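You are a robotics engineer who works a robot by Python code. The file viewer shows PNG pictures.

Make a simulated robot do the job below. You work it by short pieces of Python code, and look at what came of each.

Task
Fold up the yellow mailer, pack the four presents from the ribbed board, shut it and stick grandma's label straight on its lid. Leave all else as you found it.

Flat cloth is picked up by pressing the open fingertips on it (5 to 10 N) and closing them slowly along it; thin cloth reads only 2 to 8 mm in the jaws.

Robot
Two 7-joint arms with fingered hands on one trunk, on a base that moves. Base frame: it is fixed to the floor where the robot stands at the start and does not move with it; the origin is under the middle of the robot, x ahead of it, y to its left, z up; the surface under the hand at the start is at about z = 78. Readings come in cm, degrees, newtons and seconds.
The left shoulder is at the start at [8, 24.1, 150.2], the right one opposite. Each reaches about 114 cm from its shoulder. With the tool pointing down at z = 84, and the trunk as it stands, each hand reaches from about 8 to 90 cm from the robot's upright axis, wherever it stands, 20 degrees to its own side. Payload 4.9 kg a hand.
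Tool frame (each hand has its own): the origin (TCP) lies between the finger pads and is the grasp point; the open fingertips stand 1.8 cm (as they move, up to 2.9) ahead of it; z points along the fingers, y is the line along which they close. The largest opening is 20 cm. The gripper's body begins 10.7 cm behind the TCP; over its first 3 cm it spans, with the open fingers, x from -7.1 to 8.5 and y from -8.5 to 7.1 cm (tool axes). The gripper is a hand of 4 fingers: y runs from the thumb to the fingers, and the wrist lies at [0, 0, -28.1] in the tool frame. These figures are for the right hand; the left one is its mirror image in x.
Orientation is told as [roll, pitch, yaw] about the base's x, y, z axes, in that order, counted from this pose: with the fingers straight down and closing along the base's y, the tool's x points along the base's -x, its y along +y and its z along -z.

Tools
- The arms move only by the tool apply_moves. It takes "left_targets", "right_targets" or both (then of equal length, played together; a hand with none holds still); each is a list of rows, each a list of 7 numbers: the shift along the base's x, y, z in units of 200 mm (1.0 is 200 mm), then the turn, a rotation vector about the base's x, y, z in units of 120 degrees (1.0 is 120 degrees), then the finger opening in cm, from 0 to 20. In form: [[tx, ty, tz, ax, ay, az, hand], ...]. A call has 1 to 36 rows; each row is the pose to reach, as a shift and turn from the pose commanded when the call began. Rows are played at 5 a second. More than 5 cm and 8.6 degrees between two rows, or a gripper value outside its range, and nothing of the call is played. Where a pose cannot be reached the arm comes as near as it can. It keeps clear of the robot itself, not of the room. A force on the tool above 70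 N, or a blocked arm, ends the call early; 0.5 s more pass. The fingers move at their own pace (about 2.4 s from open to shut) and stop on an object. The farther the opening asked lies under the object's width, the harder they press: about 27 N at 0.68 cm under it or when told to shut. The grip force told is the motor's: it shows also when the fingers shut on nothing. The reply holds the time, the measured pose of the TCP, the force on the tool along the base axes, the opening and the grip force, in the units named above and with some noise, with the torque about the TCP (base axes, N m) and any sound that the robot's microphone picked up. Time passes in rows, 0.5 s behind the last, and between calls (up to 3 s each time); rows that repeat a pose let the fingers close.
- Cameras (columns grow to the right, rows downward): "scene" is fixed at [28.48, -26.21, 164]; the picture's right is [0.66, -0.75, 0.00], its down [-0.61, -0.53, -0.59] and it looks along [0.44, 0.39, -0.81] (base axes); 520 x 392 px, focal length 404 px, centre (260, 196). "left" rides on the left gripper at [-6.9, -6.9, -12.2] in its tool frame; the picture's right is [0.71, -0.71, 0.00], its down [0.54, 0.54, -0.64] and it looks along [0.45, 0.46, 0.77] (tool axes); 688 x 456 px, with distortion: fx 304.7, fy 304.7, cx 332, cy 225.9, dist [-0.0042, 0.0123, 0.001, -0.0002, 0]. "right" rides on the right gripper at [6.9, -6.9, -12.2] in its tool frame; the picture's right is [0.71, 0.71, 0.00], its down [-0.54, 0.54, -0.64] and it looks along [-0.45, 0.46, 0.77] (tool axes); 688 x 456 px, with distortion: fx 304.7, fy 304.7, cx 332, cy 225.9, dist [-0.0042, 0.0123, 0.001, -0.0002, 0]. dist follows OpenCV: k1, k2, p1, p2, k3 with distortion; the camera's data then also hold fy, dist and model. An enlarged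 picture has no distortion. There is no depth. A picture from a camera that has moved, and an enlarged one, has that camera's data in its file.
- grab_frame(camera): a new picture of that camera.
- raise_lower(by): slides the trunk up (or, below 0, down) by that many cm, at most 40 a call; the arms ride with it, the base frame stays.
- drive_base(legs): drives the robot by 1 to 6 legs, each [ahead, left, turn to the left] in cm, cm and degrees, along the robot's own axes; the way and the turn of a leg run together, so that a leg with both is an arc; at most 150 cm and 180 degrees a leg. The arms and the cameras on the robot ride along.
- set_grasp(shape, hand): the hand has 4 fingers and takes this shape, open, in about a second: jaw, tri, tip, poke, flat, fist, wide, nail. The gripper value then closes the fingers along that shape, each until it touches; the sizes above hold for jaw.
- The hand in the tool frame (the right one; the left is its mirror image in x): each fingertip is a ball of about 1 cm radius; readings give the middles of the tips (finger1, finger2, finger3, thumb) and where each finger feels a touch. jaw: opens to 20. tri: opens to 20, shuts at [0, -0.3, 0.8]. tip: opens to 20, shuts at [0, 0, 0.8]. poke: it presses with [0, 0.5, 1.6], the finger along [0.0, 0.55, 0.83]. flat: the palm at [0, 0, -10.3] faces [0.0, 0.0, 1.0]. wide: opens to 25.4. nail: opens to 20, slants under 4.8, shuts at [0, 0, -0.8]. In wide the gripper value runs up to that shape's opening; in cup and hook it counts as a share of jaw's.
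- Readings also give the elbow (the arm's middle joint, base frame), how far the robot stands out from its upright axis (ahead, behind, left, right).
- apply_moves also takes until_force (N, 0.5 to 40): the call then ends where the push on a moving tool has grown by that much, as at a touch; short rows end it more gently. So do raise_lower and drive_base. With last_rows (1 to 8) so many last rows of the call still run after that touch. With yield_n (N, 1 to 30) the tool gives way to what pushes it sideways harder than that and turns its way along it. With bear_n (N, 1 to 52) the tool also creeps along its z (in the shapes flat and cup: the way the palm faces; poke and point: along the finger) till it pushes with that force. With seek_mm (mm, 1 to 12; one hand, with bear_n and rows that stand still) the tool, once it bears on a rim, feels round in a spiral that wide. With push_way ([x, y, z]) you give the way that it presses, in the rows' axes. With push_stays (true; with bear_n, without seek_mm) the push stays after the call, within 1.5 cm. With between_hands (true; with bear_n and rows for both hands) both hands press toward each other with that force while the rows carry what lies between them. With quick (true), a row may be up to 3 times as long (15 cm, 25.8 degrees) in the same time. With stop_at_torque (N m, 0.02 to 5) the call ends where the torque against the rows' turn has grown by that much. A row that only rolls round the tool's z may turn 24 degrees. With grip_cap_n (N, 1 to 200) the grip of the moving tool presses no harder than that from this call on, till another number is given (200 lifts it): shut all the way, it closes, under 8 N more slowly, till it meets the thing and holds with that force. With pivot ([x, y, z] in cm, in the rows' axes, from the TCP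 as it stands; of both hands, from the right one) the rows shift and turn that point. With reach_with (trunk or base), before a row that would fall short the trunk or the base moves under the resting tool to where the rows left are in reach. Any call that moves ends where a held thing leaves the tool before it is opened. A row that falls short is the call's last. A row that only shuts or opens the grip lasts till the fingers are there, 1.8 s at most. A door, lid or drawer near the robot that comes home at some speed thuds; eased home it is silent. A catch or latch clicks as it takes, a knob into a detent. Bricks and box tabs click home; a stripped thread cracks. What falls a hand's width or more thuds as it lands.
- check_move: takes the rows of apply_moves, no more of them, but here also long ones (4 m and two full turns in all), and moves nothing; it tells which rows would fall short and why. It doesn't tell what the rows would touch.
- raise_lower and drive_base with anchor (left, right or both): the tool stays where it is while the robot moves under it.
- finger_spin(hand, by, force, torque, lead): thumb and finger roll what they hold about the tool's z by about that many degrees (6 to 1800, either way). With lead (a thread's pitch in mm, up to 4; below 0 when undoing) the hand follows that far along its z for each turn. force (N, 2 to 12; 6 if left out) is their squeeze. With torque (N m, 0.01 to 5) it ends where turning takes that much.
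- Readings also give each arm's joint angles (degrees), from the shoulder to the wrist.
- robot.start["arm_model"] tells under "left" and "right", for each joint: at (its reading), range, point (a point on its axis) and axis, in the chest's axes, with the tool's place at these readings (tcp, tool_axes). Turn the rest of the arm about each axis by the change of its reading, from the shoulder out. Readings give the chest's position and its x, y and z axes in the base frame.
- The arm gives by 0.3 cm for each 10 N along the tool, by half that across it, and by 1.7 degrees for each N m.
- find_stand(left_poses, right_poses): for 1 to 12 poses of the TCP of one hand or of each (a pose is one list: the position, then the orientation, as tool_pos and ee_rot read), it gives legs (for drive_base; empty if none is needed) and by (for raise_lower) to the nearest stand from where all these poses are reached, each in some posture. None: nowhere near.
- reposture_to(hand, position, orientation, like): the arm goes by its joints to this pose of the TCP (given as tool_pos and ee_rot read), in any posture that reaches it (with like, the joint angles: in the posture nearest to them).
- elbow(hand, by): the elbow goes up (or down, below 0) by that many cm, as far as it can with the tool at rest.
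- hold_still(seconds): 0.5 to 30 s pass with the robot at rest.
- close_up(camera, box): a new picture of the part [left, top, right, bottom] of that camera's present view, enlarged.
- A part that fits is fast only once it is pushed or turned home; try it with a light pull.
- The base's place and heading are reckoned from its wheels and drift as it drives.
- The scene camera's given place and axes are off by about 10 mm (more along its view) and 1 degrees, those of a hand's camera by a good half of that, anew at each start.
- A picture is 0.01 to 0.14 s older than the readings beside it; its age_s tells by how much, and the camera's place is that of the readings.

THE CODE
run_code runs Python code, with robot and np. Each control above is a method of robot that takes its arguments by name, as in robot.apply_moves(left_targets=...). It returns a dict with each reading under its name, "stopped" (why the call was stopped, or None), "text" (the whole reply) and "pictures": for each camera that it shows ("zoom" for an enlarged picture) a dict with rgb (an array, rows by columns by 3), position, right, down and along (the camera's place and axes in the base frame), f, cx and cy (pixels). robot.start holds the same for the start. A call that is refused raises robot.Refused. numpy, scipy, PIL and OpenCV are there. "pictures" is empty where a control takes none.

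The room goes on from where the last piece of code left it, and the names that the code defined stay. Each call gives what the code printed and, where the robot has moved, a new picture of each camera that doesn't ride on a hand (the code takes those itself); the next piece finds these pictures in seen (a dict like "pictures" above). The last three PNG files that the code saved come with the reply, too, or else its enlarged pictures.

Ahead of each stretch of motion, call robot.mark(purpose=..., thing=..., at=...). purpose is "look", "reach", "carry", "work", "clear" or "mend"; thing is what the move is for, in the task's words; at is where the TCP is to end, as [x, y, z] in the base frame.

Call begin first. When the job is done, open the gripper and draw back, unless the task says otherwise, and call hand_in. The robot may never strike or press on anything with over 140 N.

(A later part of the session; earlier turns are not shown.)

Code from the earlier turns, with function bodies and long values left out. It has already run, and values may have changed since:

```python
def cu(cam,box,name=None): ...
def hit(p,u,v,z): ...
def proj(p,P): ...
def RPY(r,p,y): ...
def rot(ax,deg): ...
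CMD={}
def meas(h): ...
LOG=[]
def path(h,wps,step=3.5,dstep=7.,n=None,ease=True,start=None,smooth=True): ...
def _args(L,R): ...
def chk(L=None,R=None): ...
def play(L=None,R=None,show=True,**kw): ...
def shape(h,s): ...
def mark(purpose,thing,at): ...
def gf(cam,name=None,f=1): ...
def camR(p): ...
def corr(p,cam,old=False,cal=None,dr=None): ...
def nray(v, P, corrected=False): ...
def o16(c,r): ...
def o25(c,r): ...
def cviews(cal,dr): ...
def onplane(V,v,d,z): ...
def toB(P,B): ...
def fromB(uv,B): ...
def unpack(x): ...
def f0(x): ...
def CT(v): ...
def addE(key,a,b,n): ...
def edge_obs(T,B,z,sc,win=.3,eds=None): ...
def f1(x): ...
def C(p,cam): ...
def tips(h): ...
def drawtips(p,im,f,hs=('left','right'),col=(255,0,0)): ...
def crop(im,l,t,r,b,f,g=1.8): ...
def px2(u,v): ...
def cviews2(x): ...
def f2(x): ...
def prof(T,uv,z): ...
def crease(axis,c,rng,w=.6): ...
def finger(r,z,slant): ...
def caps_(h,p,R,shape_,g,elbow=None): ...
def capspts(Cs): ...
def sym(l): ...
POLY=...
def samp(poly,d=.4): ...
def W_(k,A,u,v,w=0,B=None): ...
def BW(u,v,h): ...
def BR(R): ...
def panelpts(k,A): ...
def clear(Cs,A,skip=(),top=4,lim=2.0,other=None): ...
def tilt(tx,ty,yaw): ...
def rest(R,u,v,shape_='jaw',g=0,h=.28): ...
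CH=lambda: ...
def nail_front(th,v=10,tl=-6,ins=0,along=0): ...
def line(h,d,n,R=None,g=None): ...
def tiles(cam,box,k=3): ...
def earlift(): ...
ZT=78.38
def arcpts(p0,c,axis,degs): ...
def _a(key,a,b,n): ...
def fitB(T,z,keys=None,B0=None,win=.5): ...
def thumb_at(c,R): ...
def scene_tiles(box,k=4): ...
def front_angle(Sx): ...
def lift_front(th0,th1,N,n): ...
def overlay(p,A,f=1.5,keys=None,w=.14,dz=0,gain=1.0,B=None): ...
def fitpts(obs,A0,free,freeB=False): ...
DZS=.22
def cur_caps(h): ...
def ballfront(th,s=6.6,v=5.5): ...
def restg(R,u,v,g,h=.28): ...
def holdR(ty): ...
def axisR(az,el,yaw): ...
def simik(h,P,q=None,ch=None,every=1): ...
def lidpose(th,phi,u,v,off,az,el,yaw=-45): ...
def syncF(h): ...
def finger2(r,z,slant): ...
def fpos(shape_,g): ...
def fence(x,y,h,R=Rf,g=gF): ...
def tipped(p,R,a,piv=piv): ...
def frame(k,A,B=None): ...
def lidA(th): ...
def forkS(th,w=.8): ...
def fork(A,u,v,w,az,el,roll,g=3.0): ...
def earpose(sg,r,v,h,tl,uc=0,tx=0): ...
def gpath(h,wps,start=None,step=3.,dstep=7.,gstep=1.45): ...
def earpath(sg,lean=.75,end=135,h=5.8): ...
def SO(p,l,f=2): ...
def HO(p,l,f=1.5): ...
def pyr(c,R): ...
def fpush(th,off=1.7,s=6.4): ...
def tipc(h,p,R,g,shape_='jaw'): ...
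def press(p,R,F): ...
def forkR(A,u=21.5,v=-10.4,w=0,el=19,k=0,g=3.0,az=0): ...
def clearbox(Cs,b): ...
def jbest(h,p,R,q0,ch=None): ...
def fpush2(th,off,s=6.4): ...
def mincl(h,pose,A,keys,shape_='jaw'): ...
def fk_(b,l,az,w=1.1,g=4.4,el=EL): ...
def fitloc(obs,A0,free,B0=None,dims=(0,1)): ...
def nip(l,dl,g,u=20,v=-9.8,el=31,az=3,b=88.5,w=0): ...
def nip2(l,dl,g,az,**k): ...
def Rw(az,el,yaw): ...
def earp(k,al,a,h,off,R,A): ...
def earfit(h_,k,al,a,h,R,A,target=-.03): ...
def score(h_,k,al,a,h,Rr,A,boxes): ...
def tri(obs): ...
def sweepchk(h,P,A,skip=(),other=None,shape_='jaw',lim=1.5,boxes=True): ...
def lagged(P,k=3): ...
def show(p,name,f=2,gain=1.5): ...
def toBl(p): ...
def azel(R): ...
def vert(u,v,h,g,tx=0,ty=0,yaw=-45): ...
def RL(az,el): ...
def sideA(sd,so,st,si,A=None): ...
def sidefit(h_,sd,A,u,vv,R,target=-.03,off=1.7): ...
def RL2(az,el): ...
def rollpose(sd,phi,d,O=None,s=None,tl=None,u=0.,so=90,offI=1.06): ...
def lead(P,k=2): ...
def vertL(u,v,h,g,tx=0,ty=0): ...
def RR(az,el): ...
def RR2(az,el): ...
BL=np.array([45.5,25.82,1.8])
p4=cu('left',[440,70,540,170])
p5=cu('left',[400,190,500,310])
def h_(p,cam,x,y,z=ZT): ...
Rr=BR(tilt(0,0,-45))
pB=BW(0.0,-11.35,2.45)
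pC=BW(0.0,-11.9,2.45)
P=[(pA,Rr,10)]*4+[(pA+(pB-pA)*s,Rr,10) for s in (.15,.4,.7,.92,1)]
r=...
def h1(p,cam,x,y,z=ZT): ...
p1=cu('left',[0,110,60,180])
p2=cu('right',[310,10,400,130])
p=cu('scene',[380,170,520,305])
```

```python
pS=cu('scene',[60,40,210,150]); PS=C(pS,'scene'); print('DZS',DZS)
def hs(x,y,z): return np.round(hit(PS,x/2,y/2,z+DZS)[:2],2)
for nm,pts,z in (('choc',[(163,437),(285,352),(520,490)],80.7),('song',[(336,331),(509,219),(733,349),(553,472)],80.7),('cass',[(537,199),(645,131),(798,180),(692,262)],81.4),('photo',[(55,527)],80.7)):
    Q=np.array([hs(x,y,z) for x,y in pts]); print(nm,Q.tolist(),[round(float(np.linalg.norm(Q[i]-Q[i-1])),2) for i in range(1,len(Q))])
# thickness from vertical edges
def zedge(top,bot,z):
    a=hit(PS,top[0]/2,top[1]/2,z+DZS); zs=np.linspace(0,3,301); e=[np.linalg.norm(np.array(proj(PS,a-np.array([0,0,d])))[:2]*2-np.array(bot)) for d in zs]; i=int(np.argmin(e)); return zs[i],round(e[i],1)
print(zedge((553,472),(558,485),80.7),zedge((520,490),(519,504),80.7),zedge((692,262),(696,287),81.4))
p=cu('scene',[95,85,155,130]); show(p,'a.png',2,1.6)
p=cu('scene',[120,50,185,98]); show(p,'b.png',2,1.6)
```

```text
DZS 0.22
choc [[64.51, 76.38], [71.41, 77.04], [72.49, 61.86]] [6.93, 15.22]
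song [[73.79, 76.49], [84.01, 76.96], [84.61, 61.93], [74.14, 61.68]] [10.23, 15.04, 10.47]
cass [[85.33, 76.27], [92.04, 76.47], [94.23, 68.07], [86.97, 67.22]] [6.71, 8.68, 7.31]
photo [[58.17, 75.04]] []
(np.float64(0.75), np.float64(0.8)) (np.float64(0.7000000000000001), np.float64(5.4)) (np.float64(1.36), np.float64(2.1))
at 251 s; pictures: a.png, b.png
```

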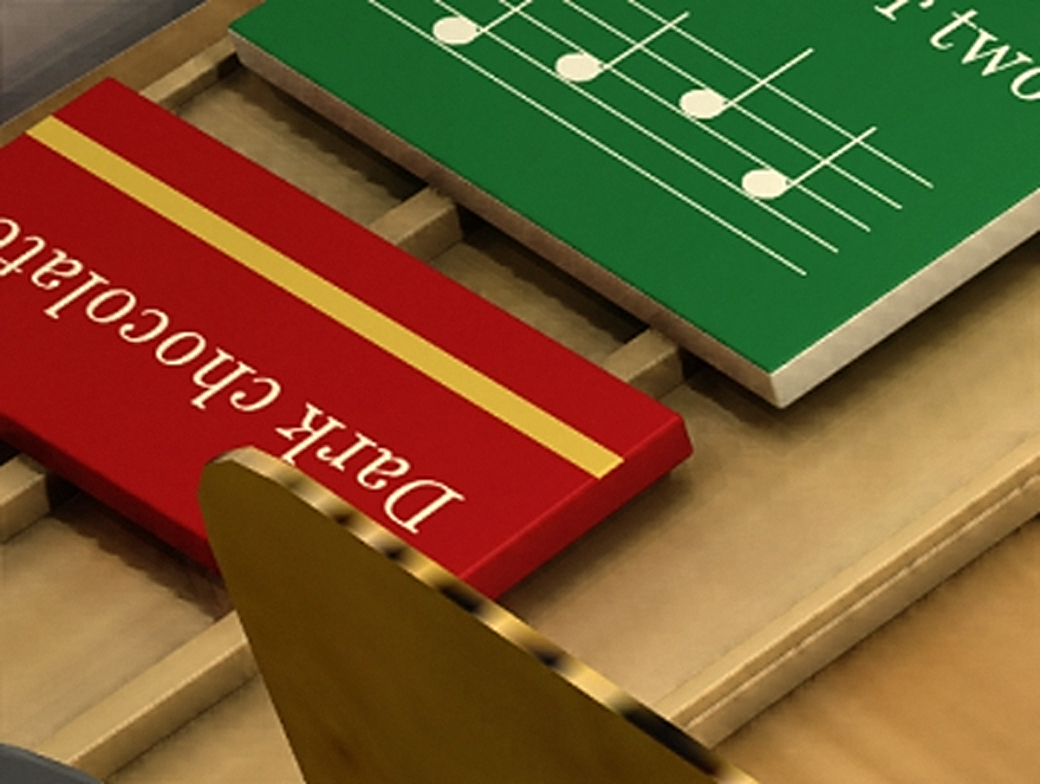

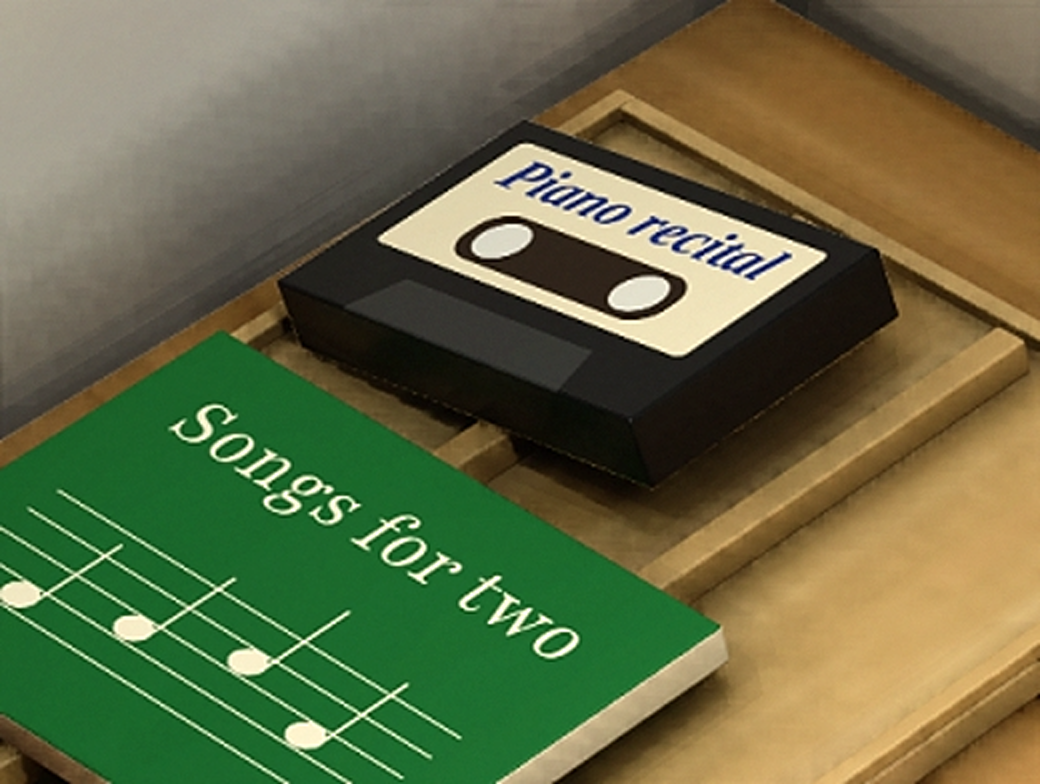

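```python
syncF('right'); p0,R0,_=CMD['right']; print(p0)
mark('work','yellow mailer: press right side tabs home',p0+[0,-.8,-.35])
P=[(p0+np.array([0,-.8,-.35])*s,R0,0) for s in (.25,.5,.75,1,1,1)]
r=play(None,P)
p1=cu('left',[0,110,60,180]); show(p1,'a.png',1.,3.5)
p2=cu('right',[310,10,400,130]); show(p2,'b.png',1.,2.5)
print(r['text'])
```

```text
[45.68275939 13.56960993 80.20451832]
t 252.6 stopped: None | left_mean force: [-2.48, 1.52, 27.83] / left_still pressing with: 28 / left_touch: [[-3.7, 0.35, 1.73], [0.14, 3.49, 1.73], [3.71, 0.26, 1.75], [-0.14, -4.43, 1.75]] / right_mean force: [0.55, -2.87, 2.81] / right_touch: [[2.23, -0.79, 0.17], [-0.8, 2.14, 0.28], -, -] / right joints allow a turn about the tool's z of: [170.0, -180.0]
   L [45.23, 30.12, 80.02] [-0.5, 0.2, -135.0] F [-3.0, 1.2, 28.1] op 7.04 gf 0.2 q [-37, -8, -1, 94, 0, -86, -8] el [13, 54, 115]
   R [45.92, 13.14, 80.1] [0.2, 0.0, -43.3] F [0.5, -2.7, 2.0] op 3.67 gf 27.0 q [-17, -17, 2, 102, 1, -84, -31] el [7, 2, 116]
clock: 252.6
left_tool_pos: [45.23, 30.12, 80.02]
left_ee_rot: [-0.5, 0.2, -135.0]
left_ft_force: [-3.0, 1.2, 28.1]
left_mean force: [-2.48, 1.52, 27.83]
left_still pressing with: 28
left_moment: [0.29, 0.27, 0.03]
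left_opening: 7.04
left_grasp_force: 0.2
left_shape: jaw
left_fingertips: [[-3.87, -0.08, 0.62], [-0.03, 3.78, 0.62], [3.97, -0.03, 0.58], [-0.03, -4.14, 0.64]]
left_touch: [[-3.7, 0.35, 1.73], [0.14, 3.49, 1.73], [3.71, 0.26, 1.75], [-0.14, -4.43, 1.75]]
left_joint angles: [-37.1, -8.3, -0.6, 93.9, -0.3, -86.2, -7.8]
left_elbow: [12.62, 54.44, 115.33]
right_tool_pos: [45.92, 13.14, 80.1]
right_ee_rot: [0.2, 0.0, -43.3]
right_ft_force: [0.5, -2.7, 2.0]
right_mean force: [0.55, -2.87, 2.81]
right_moment: [-0.05, 0.04, -0.1]
right_opening: 3.67
right_grasp_force: 27.0
right_shape: jaw
right_fingertips: [[2.75, -0.3, 0.13], [-0.32, 2.67, 0.04], [-1.03, 0.0, 0.09], [0.03, -0.96, 0.25]]
right_touch: [[2.23, -0.79, 0.17], [-0.8, 2.14, 0.28], -, -]
right_joint angles: [-16.8, -16.9, 1.7, 101.6, 0.6, -84.5, -31.0]
right_elbow: [6.56, 2.01, 116.46]
right joints allow a turn about the tool's z of: [170.0, -180.0]
trunk travel left (down, up): [-62.0, 22.0]
robot x, y, heading: [6.97, 28.93, 0.7]
stands out: [46.0, 30.0, 35.0, 33.9]
chest position: [6.94, 28.8, 160.27]
chest axes: [[0.9999, 0.0103, -0.0001], [-0.0103, 0.9999, 0.0005], [0.0001, -0.0005, 1.0]]
at 253 s; pictures: scene, a.png, b.png
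```

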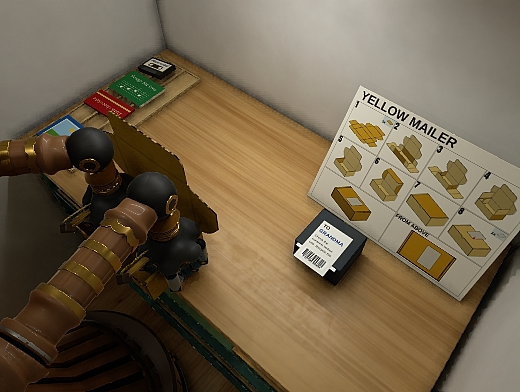

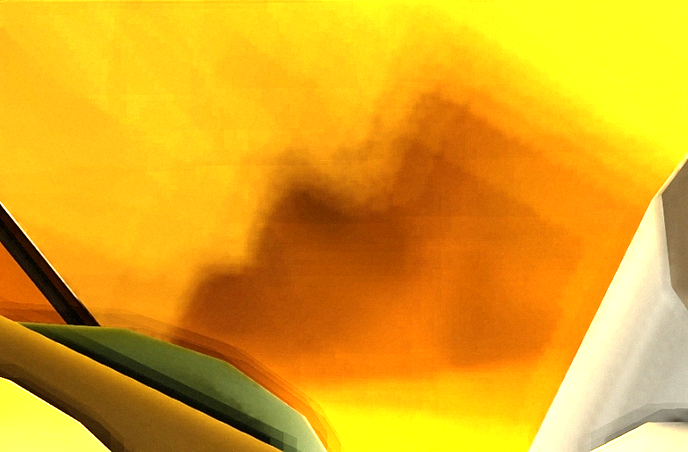

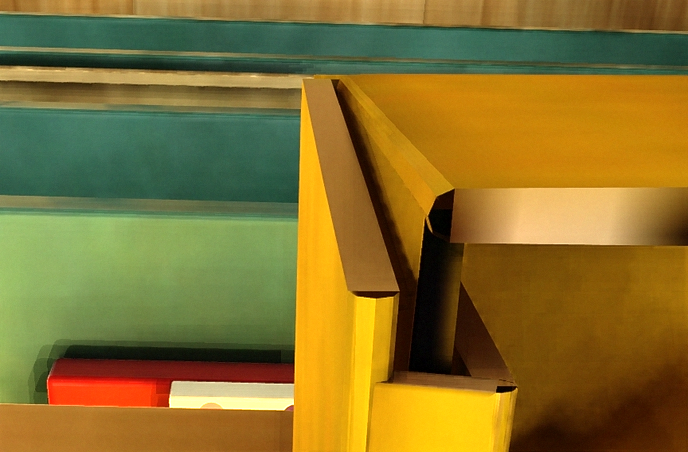

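```python
print(h1(p1,'left',0,205),h1(p1,'left',98,325))
print('left foot',h_(p4,'left',548,212),h_(p4,'left',478,462),h_(p5,'left',524,315),h_(p5,'left',478,472))
p1=cu('left',[0,125,30,170]); show(p1,'a.png',1.5,4.5)
p2=cu('right',[310,30,410,130]); show(p2,'b.png',1.5,2.5)
p3=cu('right',[300,330,400,430]); show(p3,'c.png',1.5,3.5)
```

```text
[ -4.26 -11.84   0.3 ] [ -3.31 -11.84   0.3 ]
left foot [-5.17 11.65  0.3 ] [-3.49 11.67  0.3 ] [ 3.44 11.59  0.3 ] [ 5.97 11.58  0.3 ]
at 253 s; pictures: a.png, b.png, c.png
```

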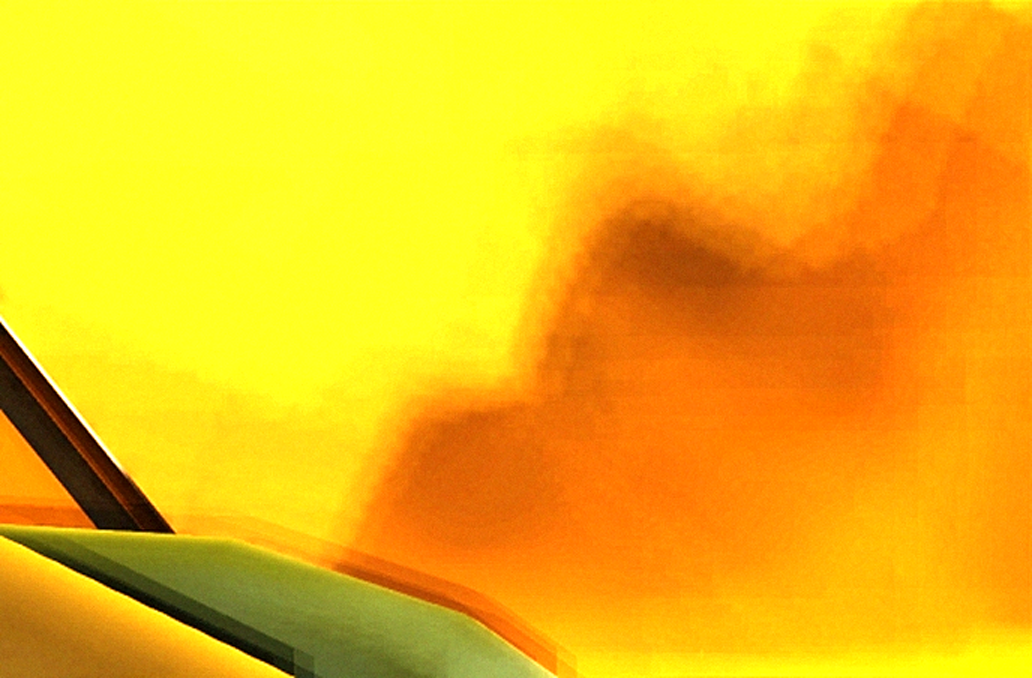

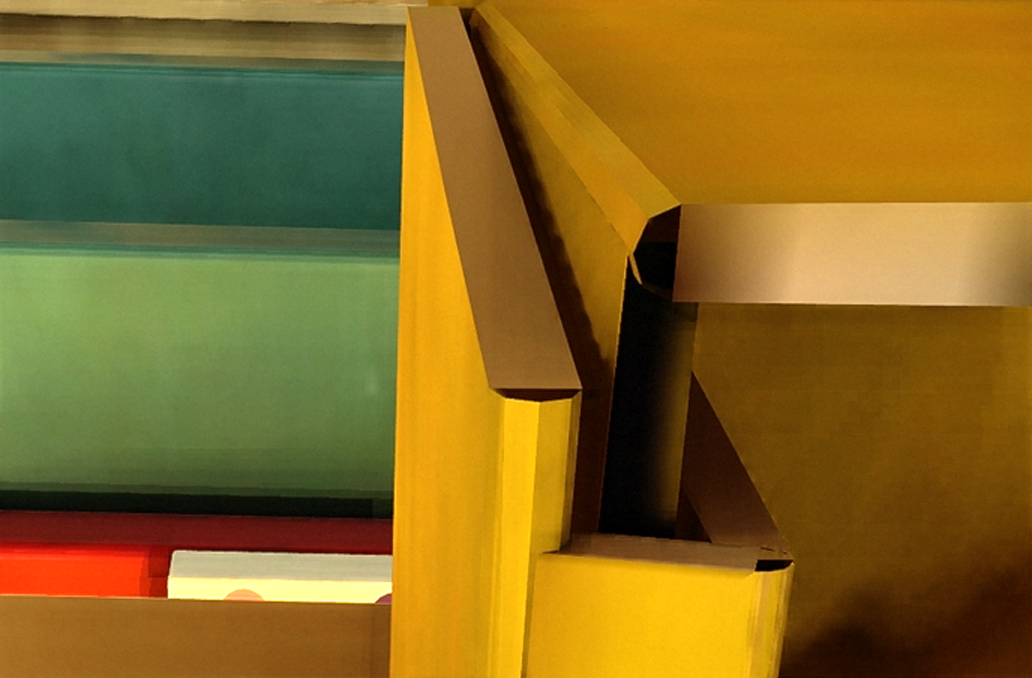

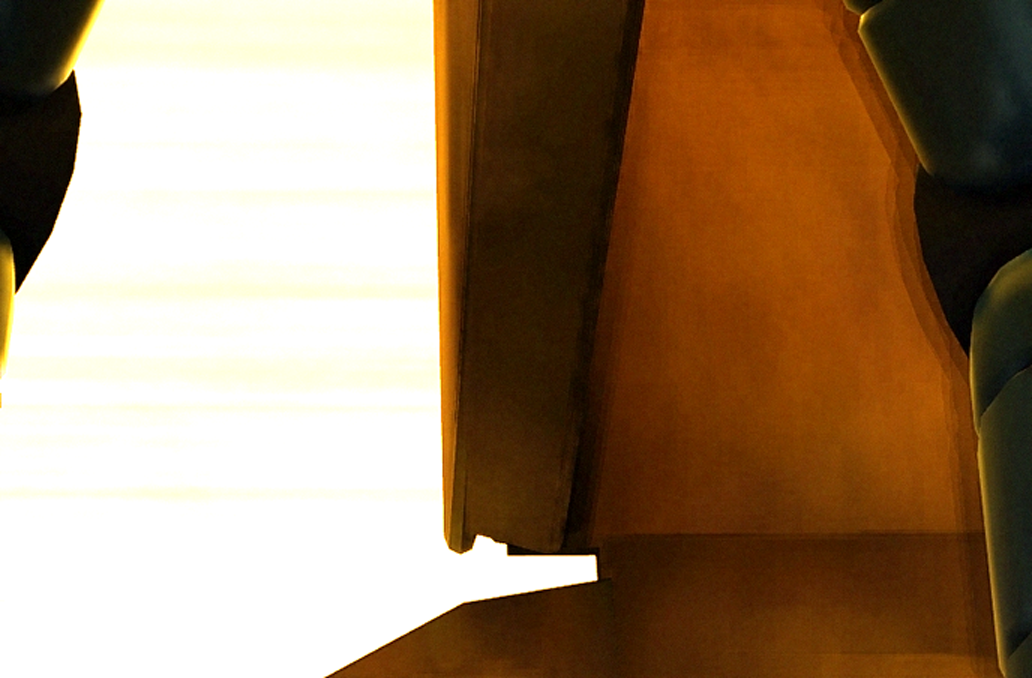

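```python
RLv=RPY(0,0,-135) if True else None
try:
    RLv=RPY(0,0,-135)
except Exception as e:
    RLv=RPY([0,0,-135])
pts=[(45,30,92),(52.8,67,100),(52.8,67,80.5),(58,28.5,80.5),(58,28.5,95),(68.3,70.3,80.5),(79,68.6,80.5),(89.5,72,82),(89.5,72,90)]
for cz in (160,150,144,140):
    print(cz); ch=CH().copy(); ch[2]=cz
    simik('left',[(np.array(p,float),RLv,10) for p in pts],ch=ch)
```

```text
160
   0 [45. 30. 92.] [ -37   -9    0  112    0 -102   -8] 0.0 [ 12.  55. 115.]
   1 [ 52.8  67.  100. ] [ -13   -4   31  117    2 -114  -63] 0.0 [ 15.  55. 115.]
   2 [52.8 67.  80.5] [-13  -6  30  92   3 -86 -62] 0.0 [ 14.  55. 115.]
   3 [58.  28.5 80.5] [-39   6  11  79  -1 -85 -17] 0.0 [ 22.  48. 116.]
   4 [58.  28.5 95. ] [ -39    6   11   99   -1 -105  -17] 0.0 [ 22.  48. 116.]
   5 [68.3 70.3 80.5] [  2  17  24  66  -7 -82 -68] 0.0 [ 31.  55. 118.]
   6 [79.  68.6 80.5] [  6  35  21  37 -12 -71 -64] 0.0 [ 43.  57. 126.]
   7 [89.5 72.  82. ] [ 13  51  14  11 -12 -57 -61] 4.7 [ 51.  62. 135.]
   8 [89.5 72.  90. ] [ 13  56  13  11 -12 -65 -61] 1.4 [ 53.  62. 139.]
   8 [89.5 72.  90. ] [ 13  56  13  11 -12 -65 -61] 1.4 [ 53.  62. 139.]
150
   0 [45. 30. 92.] [-104  -14   59  123   13 -115    7] 0.1 [ 20.  60. 106.]
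   1 [ 52.8  67.  100. ] [ -84  -36   83  126   40 -115  -24] 0.0 [ 16.  79. 114.]
   2 [52.8 67.  80.5] [-77 -34  64 106  31 -90 -28] 0.0 [ 13.  77. 112.]
   3 [58.  28.5 80.5] [-76   8  52  94  -6 -99 -22] 0.0 [ 20.  45. 106.]
   4 [58.  28.5 95. ] [ -87   22   71  109  -23 -115  -38] 0.0 [ 19.  35. 109.]
   5 [68.3 70.3 80.5] [-28  26  67  82 -24 -93 -83] 0.0 [ 35.  46. 110.]
   6 [79.  68.6 80.5] [-16  39  60  61 -33 -84 -78] 0.0 [ 44.  48. 116.]
   7 [89.5 72.  82. ] [ 10  59  49  11 -44 -66 -64] 0.7 [ 53.  62. 129.]
   8 [89.5 72.  90. ] [ -1  55  52  39 -40 -83 -73] 0.0 [ 53.  55. 127.]
   8 [89.5 72.  90. ] [ -1  55  52  39 -40 -83 -73] 0.0 [ 53.  55. 127.]
144
   0 [45. 30. 92.] [-107  -19   61  131   19 -115   12] 3.1 [ 22.  64. 101.]
   1 [ 52.8  67.  100. ] [ -90  -46   87  130   52 -115  -13] 0.0 [ 18.  85. 113.]
   2 [52.8 67.  80.5] [-82 -43  66 113  39 -92 -20] 0.0 [ 14.  82. 110.]
   3 [58.  28.5 80.5] [ -75   10   51  101   -8 -107  -23] 0.0 [ 20.  44. 100.]
   4 [58.  28.5 95. ] [ -89   36   80  114  -40 -115  -53] 0.0 [ 19.  26. 108.]
   5 [68.3 70.3 80.5] [-33  32  76  90 -32 -97 -90] 0.0 [ 37.  43. 107.]
   6 [79.  68.6 80.5] [-21  43  68  69 -39 -89 -84] 0.0 [ 45.  45. 112.]
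   7 [89.5 72.  82. ] [ -1  57  60  34 -48 -78 -74] 0.0 [ 53.  56. 122.]
   8 [89.5 72.  90. ] [ -7  58  61  49 -48 -88 -79] 0.0 [ 54.  52. 122.]
   8 [89.5 72.  90. ] [ -7  58  61  49 -48 -88 -79] 0.0 [ 54.  52. 122.]
140
   0 [45. 30. 92.] [-107  -21   62  136   23 -115   15] 5.2 [22. 66. 98.]
   1 [ 52.8  67.  100. ] [ -93  -52   91  132   60 -115   -7] 0.0 [ 20.  88. 112.]
   2 [52.8 67.  80.5] [-85 -48  68 118  44 -94 -15] 0.0 [ 15.  85. 109.]
   3 [58.  28.5 80.5] [ -73   11   50  105   -9 -112  -25] 0.0 [21. 43. 97.]
   4 [58.  28.5 95. ] [ -88   44   81  116  -48 -115  -60] 0.0 [ 20.  22. 108.]
   5 [68.3 70.3 80.5] [ -34   37   79   94  -36 -100  -94] 0.0 [ 39.  41. 105.]
   6 [79.  68.6 80.5] [-24  46  71  74 -43 -92 -87] 0.0 [ 46.  43. 110.]
   7 [89.5 72.  82. ] [ -5  58  64  43 -50 -82 -78] 0.0 [ 54.  53. 118.]
   8 [89.5 72.  90. ] [ -9  60  63  53 -51 -91 -82] 0.0 [ 54.  50. 120.]
   8 [89.5 72.  90. ] [ -9  60  63  53 -51 -91 -82] 0.0 [ 54.  50. 120.]
at 253 s; pictures: none, as the robot has not moved
```

```python
pr_,Rr_=meas('right'); syncF('right'); pc,Rc,_=CMD['right']
BLn=np.array([58.0,28.5,0.7]); dy=BLn[2]-BL[2]; Rz=rot([0,0,1],dy) if True else None
c0=np.array([BL[0],BL[1],0]); c1=np.array([BLn[0],BLn[1],0])
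pt=c1+Rz@(pc-c0)+[0,0.15,0.15]; Rt=Rz@Rc
pl0=CMD['left'][0]
PL=path('left',[(np.array([45.2,30.1,85.]),RLv,7),(np.array([45.2,32,91.]),RLv,7),(np.array([46.5,46,93.]),RLv,11),(np.array([52.5,66.5,92.]),RLv,18)],step=3.6)
k=next(i for i,w in enumerate(PL) if w[0][2]>89.5)+1
PR=[tuple(CMD['right'])]*k+path('right',[(pt,Rt,0)],n=len(PL)-k)
print(len(PL),k); print(chk(PL,PR)['text'])
for a,b in zip(PL,PR): print(a[0].round(1),round(a[2],1),b[0].round(1))
```

```text
16 4
check: every row is in reach
left fingertips at the last pose, as now bent (base frame): [[49.8, 63.6, 91.1], [55.3, 63.7, 91.2], [55.4, 69.2, 91.1], [49.6, 69.3, 90.9]]
right fingertips at the last pose, as now bent (base frame): [[55.9, 17.7, 80.1], [60.2, 17.7, 80.2], [58.8, 15.3, 80.2], [57.4, 15.3, 80.0]]
every row is in reach
left fingertips at the last pose, as now bent (base frame): [[49.8, 63.6, 91.1], [55.3, 63.7, 91.2], [55.4, 69.2, 91.1], [49.6, 69.3, 90.9]]
right fingertips at the last pose, as now bent (base frame): [[55.9, 17.7, 80.1], [60.2, 17.7, 80.2], [58.8, 15.3, 80.2], [57.4, 15.3, 80.0]]
[45.1 30.1 81.7] 7.0 [45.9 13.2 80. ]
[45.2 30.1 84.2] 7.0 [45.9 13.2 80. ]
[45.2 30.3 87.1] 7.0 [45.9 13.2 80. ]
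[45.2 31.3 90.1] 7.0 [45.9 13.2 80. ]
[45.2 32.8 91.4] 7.4 [46.7 13.4 80. ]
[45.4 35.6 92.1] 8.4 [47.6 13.6 80. ]
[45.7 39.4 92.6] 9.3 [48.6 13.8 80. ]
[46.2 43.5 92.9] 10.3 [49.7 14.  80.1]
[46.7 47.1 93. ] 11.4 [50.8 14.3 80.1]
[47.3 50.4 93. ] 12.5 [52.  14.6 80.1]
[48.  53.6 93. ] 13.6 [53.2 14.9 80.1]
[48.9 56.6 92.9] 14.6 [54.4 15.1 80.1]
[49.8 59.3 92.7] 15.5 [55.5 15.4 80.1]
[50.7 61.8 92.5] 16.4 [56.5 15.6 80.1]
[51.6 64.2 92.3] 17.2 [57.3 15.8 80.2]
[52.5 66.5 92. ] 18.0 [58.2 16.  80.2]
at 253 s; pictures: scene
```

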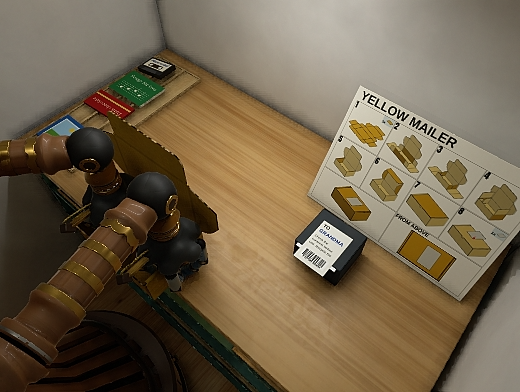

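```python
mark('carry','yellow mailer onto the table; left hand reaches for the photo book',pt)
r=play(PL,PR)
BL[:]=BLn
pl=gf('left','a.png',2); pr=gf('right','b.png',1.5)
```

```text
t 257.1 stopped: None | right_touch: [[2.0, -0.42, 0.11], [-0.58, 2.17, 0.28], -, -] / left joints allow a turn about the tool's z of: [170.0, -230.0] / right joints allow a turn about the tool's z of: [200.0, -140.0] / heard: click, click
   L [52.6, 66.37, 91.68] [1.6, -0.1, -135.0] F [-0.4, 0.4, 0.1] op 17.89 gf 0.0 q [-22, -9, 36, 109, 7, -101, -58] el [12, 57, 116]
   R [58.14, 16.17, 80.44] [0.1, -0.4, -43.9] F [0.4, 0.9, 1.9] op 2.92 gf 20.1 q [-16, -1, 2, 88, 0, -86, -31] el [18, 6, 115]
at 257 s; pictures: scene, a.png, b.png
```

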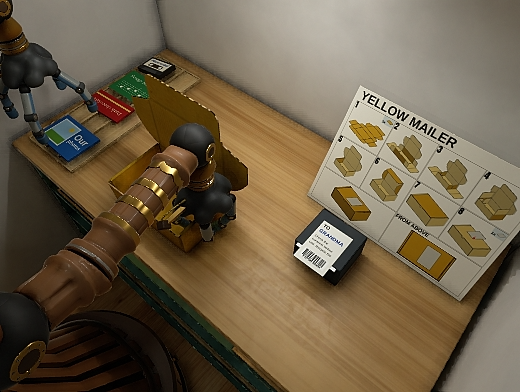

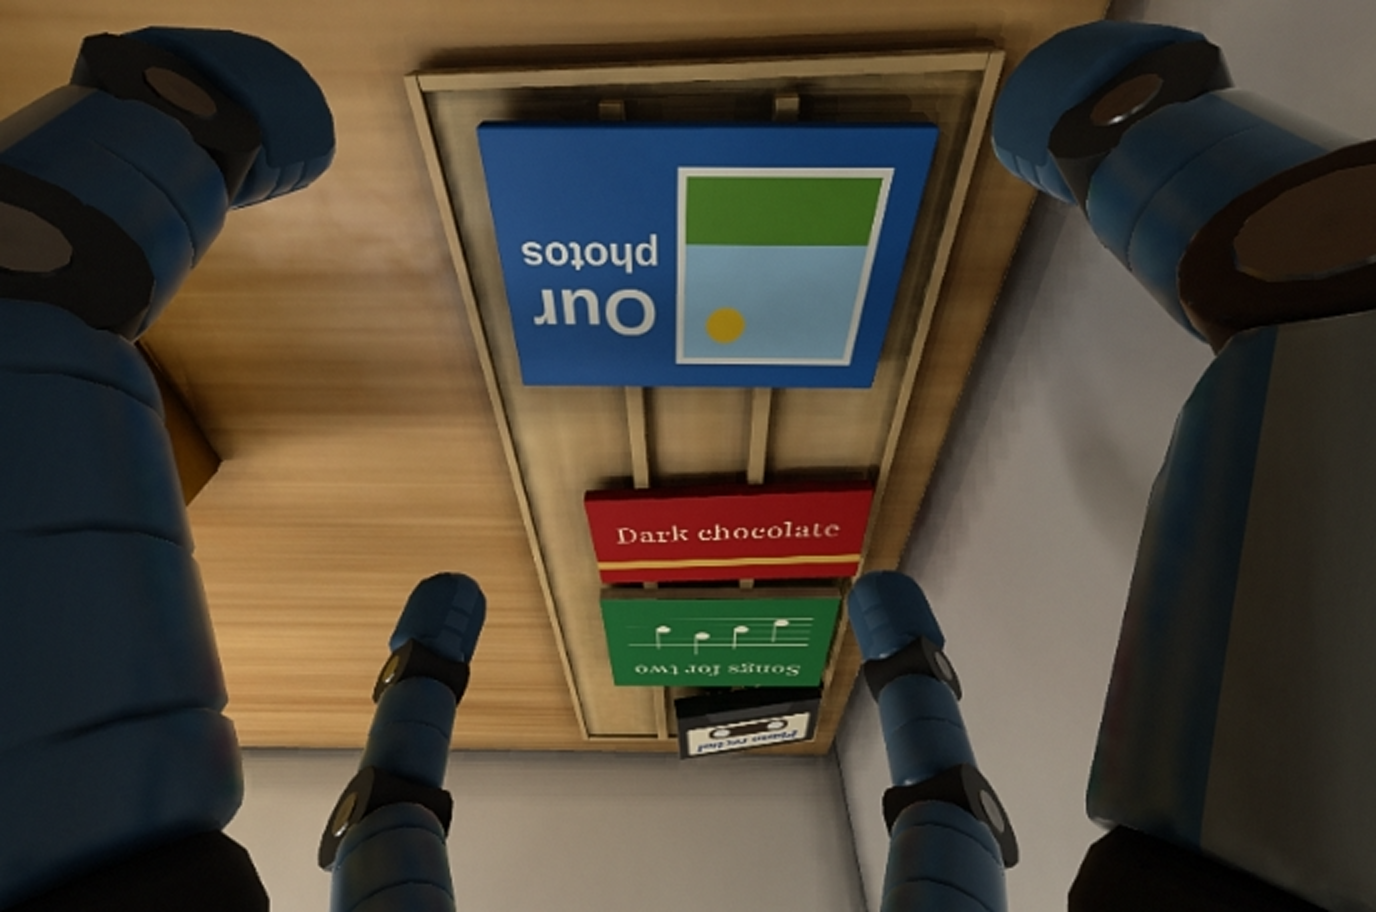

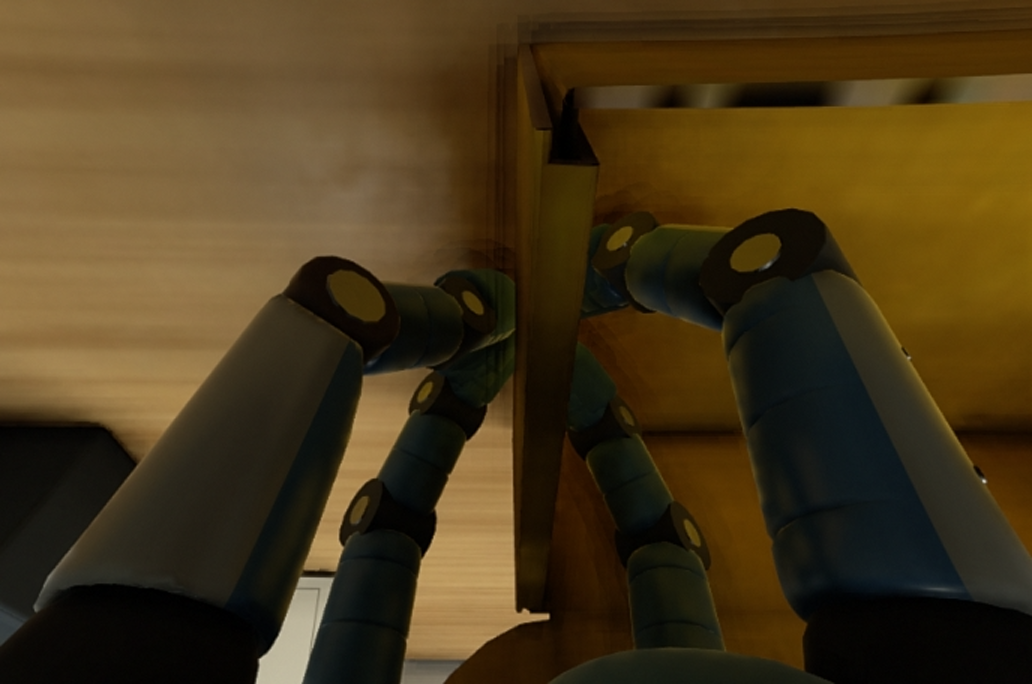

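```python
print(r['text'])
p=cu('scene',[105,120,195,200]); show(p,'a.png',2,2.5)
p=cu('right',[320,20,420,130]); show(p,'b.png',1.5,2.5)
```

```text
clock: 257.1
left_tool_pos: [52.6, 66.37, 91.68]
left_ee_rot: [1.6, -0.1, -135.0]
left_ft_force: [-0.4, 0.4, 0.1]
left_moment: [-0.01, 0.03, 0.02]
left_opening: 17.89
left_grasp_force: 0.0
left_shape: jaw
left_fingertips: [[-10.07, 0.05, 0.84], [0.04, 9.99, 0.8], [9.98, 0.02, 0.75], [0.03, -9.96, 0.83]]
left_joint angles: [-21.7, -9.3, 36.1, 109.2, 7.1, -100.7, -58.2]
left_elbow: [11.91, 57.04, 115.54]
right_tool_pos: [58.14, 16.17, 80.44]
right_ee_rot: [0.1, -0.4, -43.9]
right_ft_force: [0.4, 0.9, 1.9]
right_moment: [0.02, 0.0, 0.02]
right_opening: 2.92
right_grasp_force: 20.1
right_shape: jaw
right_fingertips: [[2.5, 0.06, 0.1], [-0.13, 2.76, 0.24], [-0.99, 0.16, 0.23], [-0.02, -0.83, 0.31]]
right_touch: [[2.0, -0.42, 0.11], [-0.58, 2.17, 0.28], -, -]
right_joint angles: [-16.2, -1.4, 2.0, 87.5, -0.2, -85.8, -31.3]
right_elbow: [17.92, 5.94, 115.07]
left joints allow a turn about the tool's z of: [170.0, -230.0]
right joints allow a turn about the tool's z of: [200.0, -140.0]
trunk travel left (down, up): [-62.0, 22.0]
robot x, y, heading: [6.97, 28.93, 0.7]
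stands out: [58.2, 30.0, 45.9, 33.7]
chest position: [7.27, 29.08, 160.27]
chest axes: [[0.9999, 0.0103, -0.0023], [-0.0103, 0.9999, -0.0007], [0.0023, 0.0007, 1.0]]
heard: click, click
at 257 s; pictures: a.png, b.png
```

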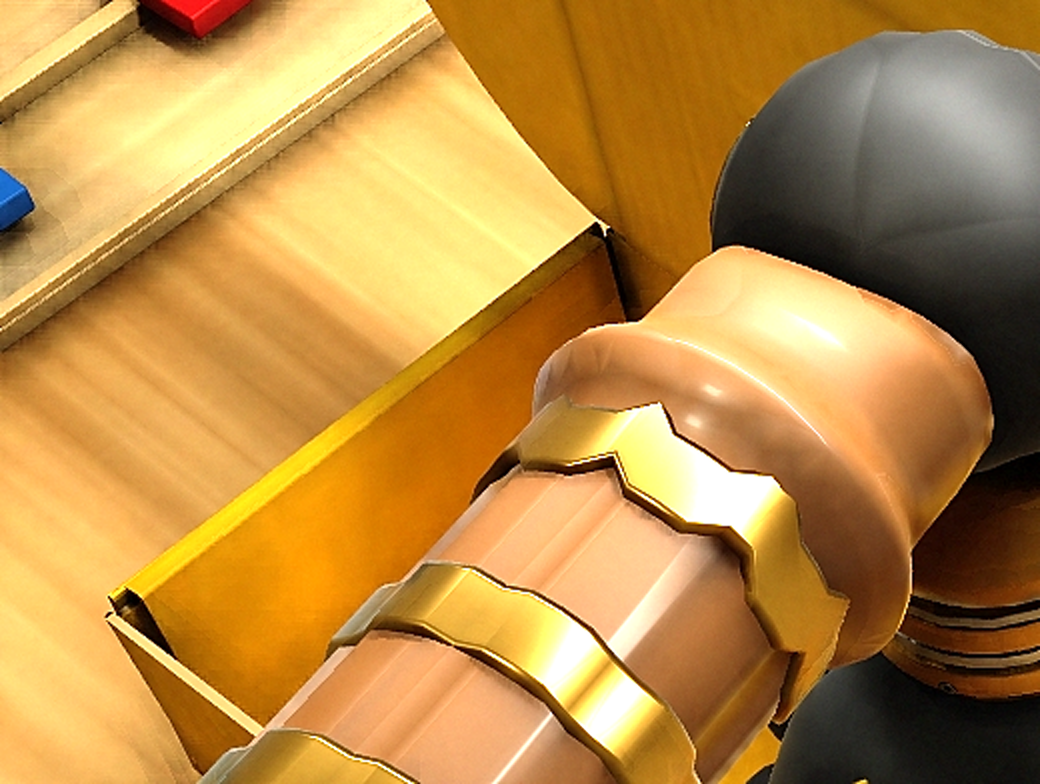

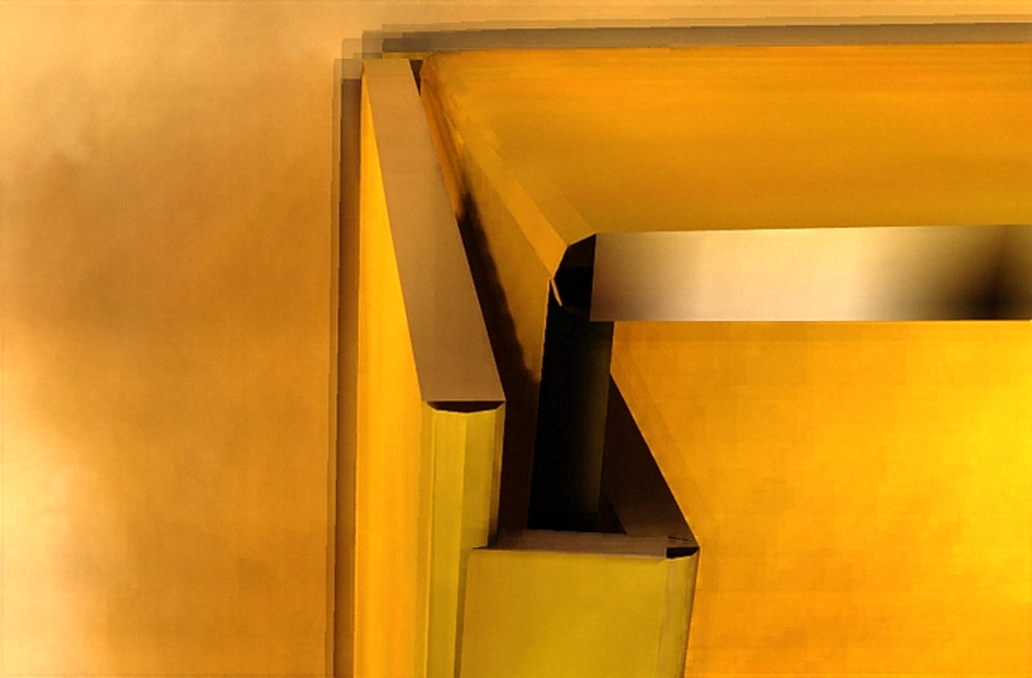

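```python
pL1=cu('left',[190,15,510,225]); show(pL1,'a.png',2,1.5)
pL2=cu('left',[280,230,450,390]); show(pL2,'b.png',2,1.5)
pS1=cu('scene',[5,95,125,185]); show(pS1,'c.png',2,1.6)
```

```text
at 257 s; pictures: a.png, b.png, c.png
```

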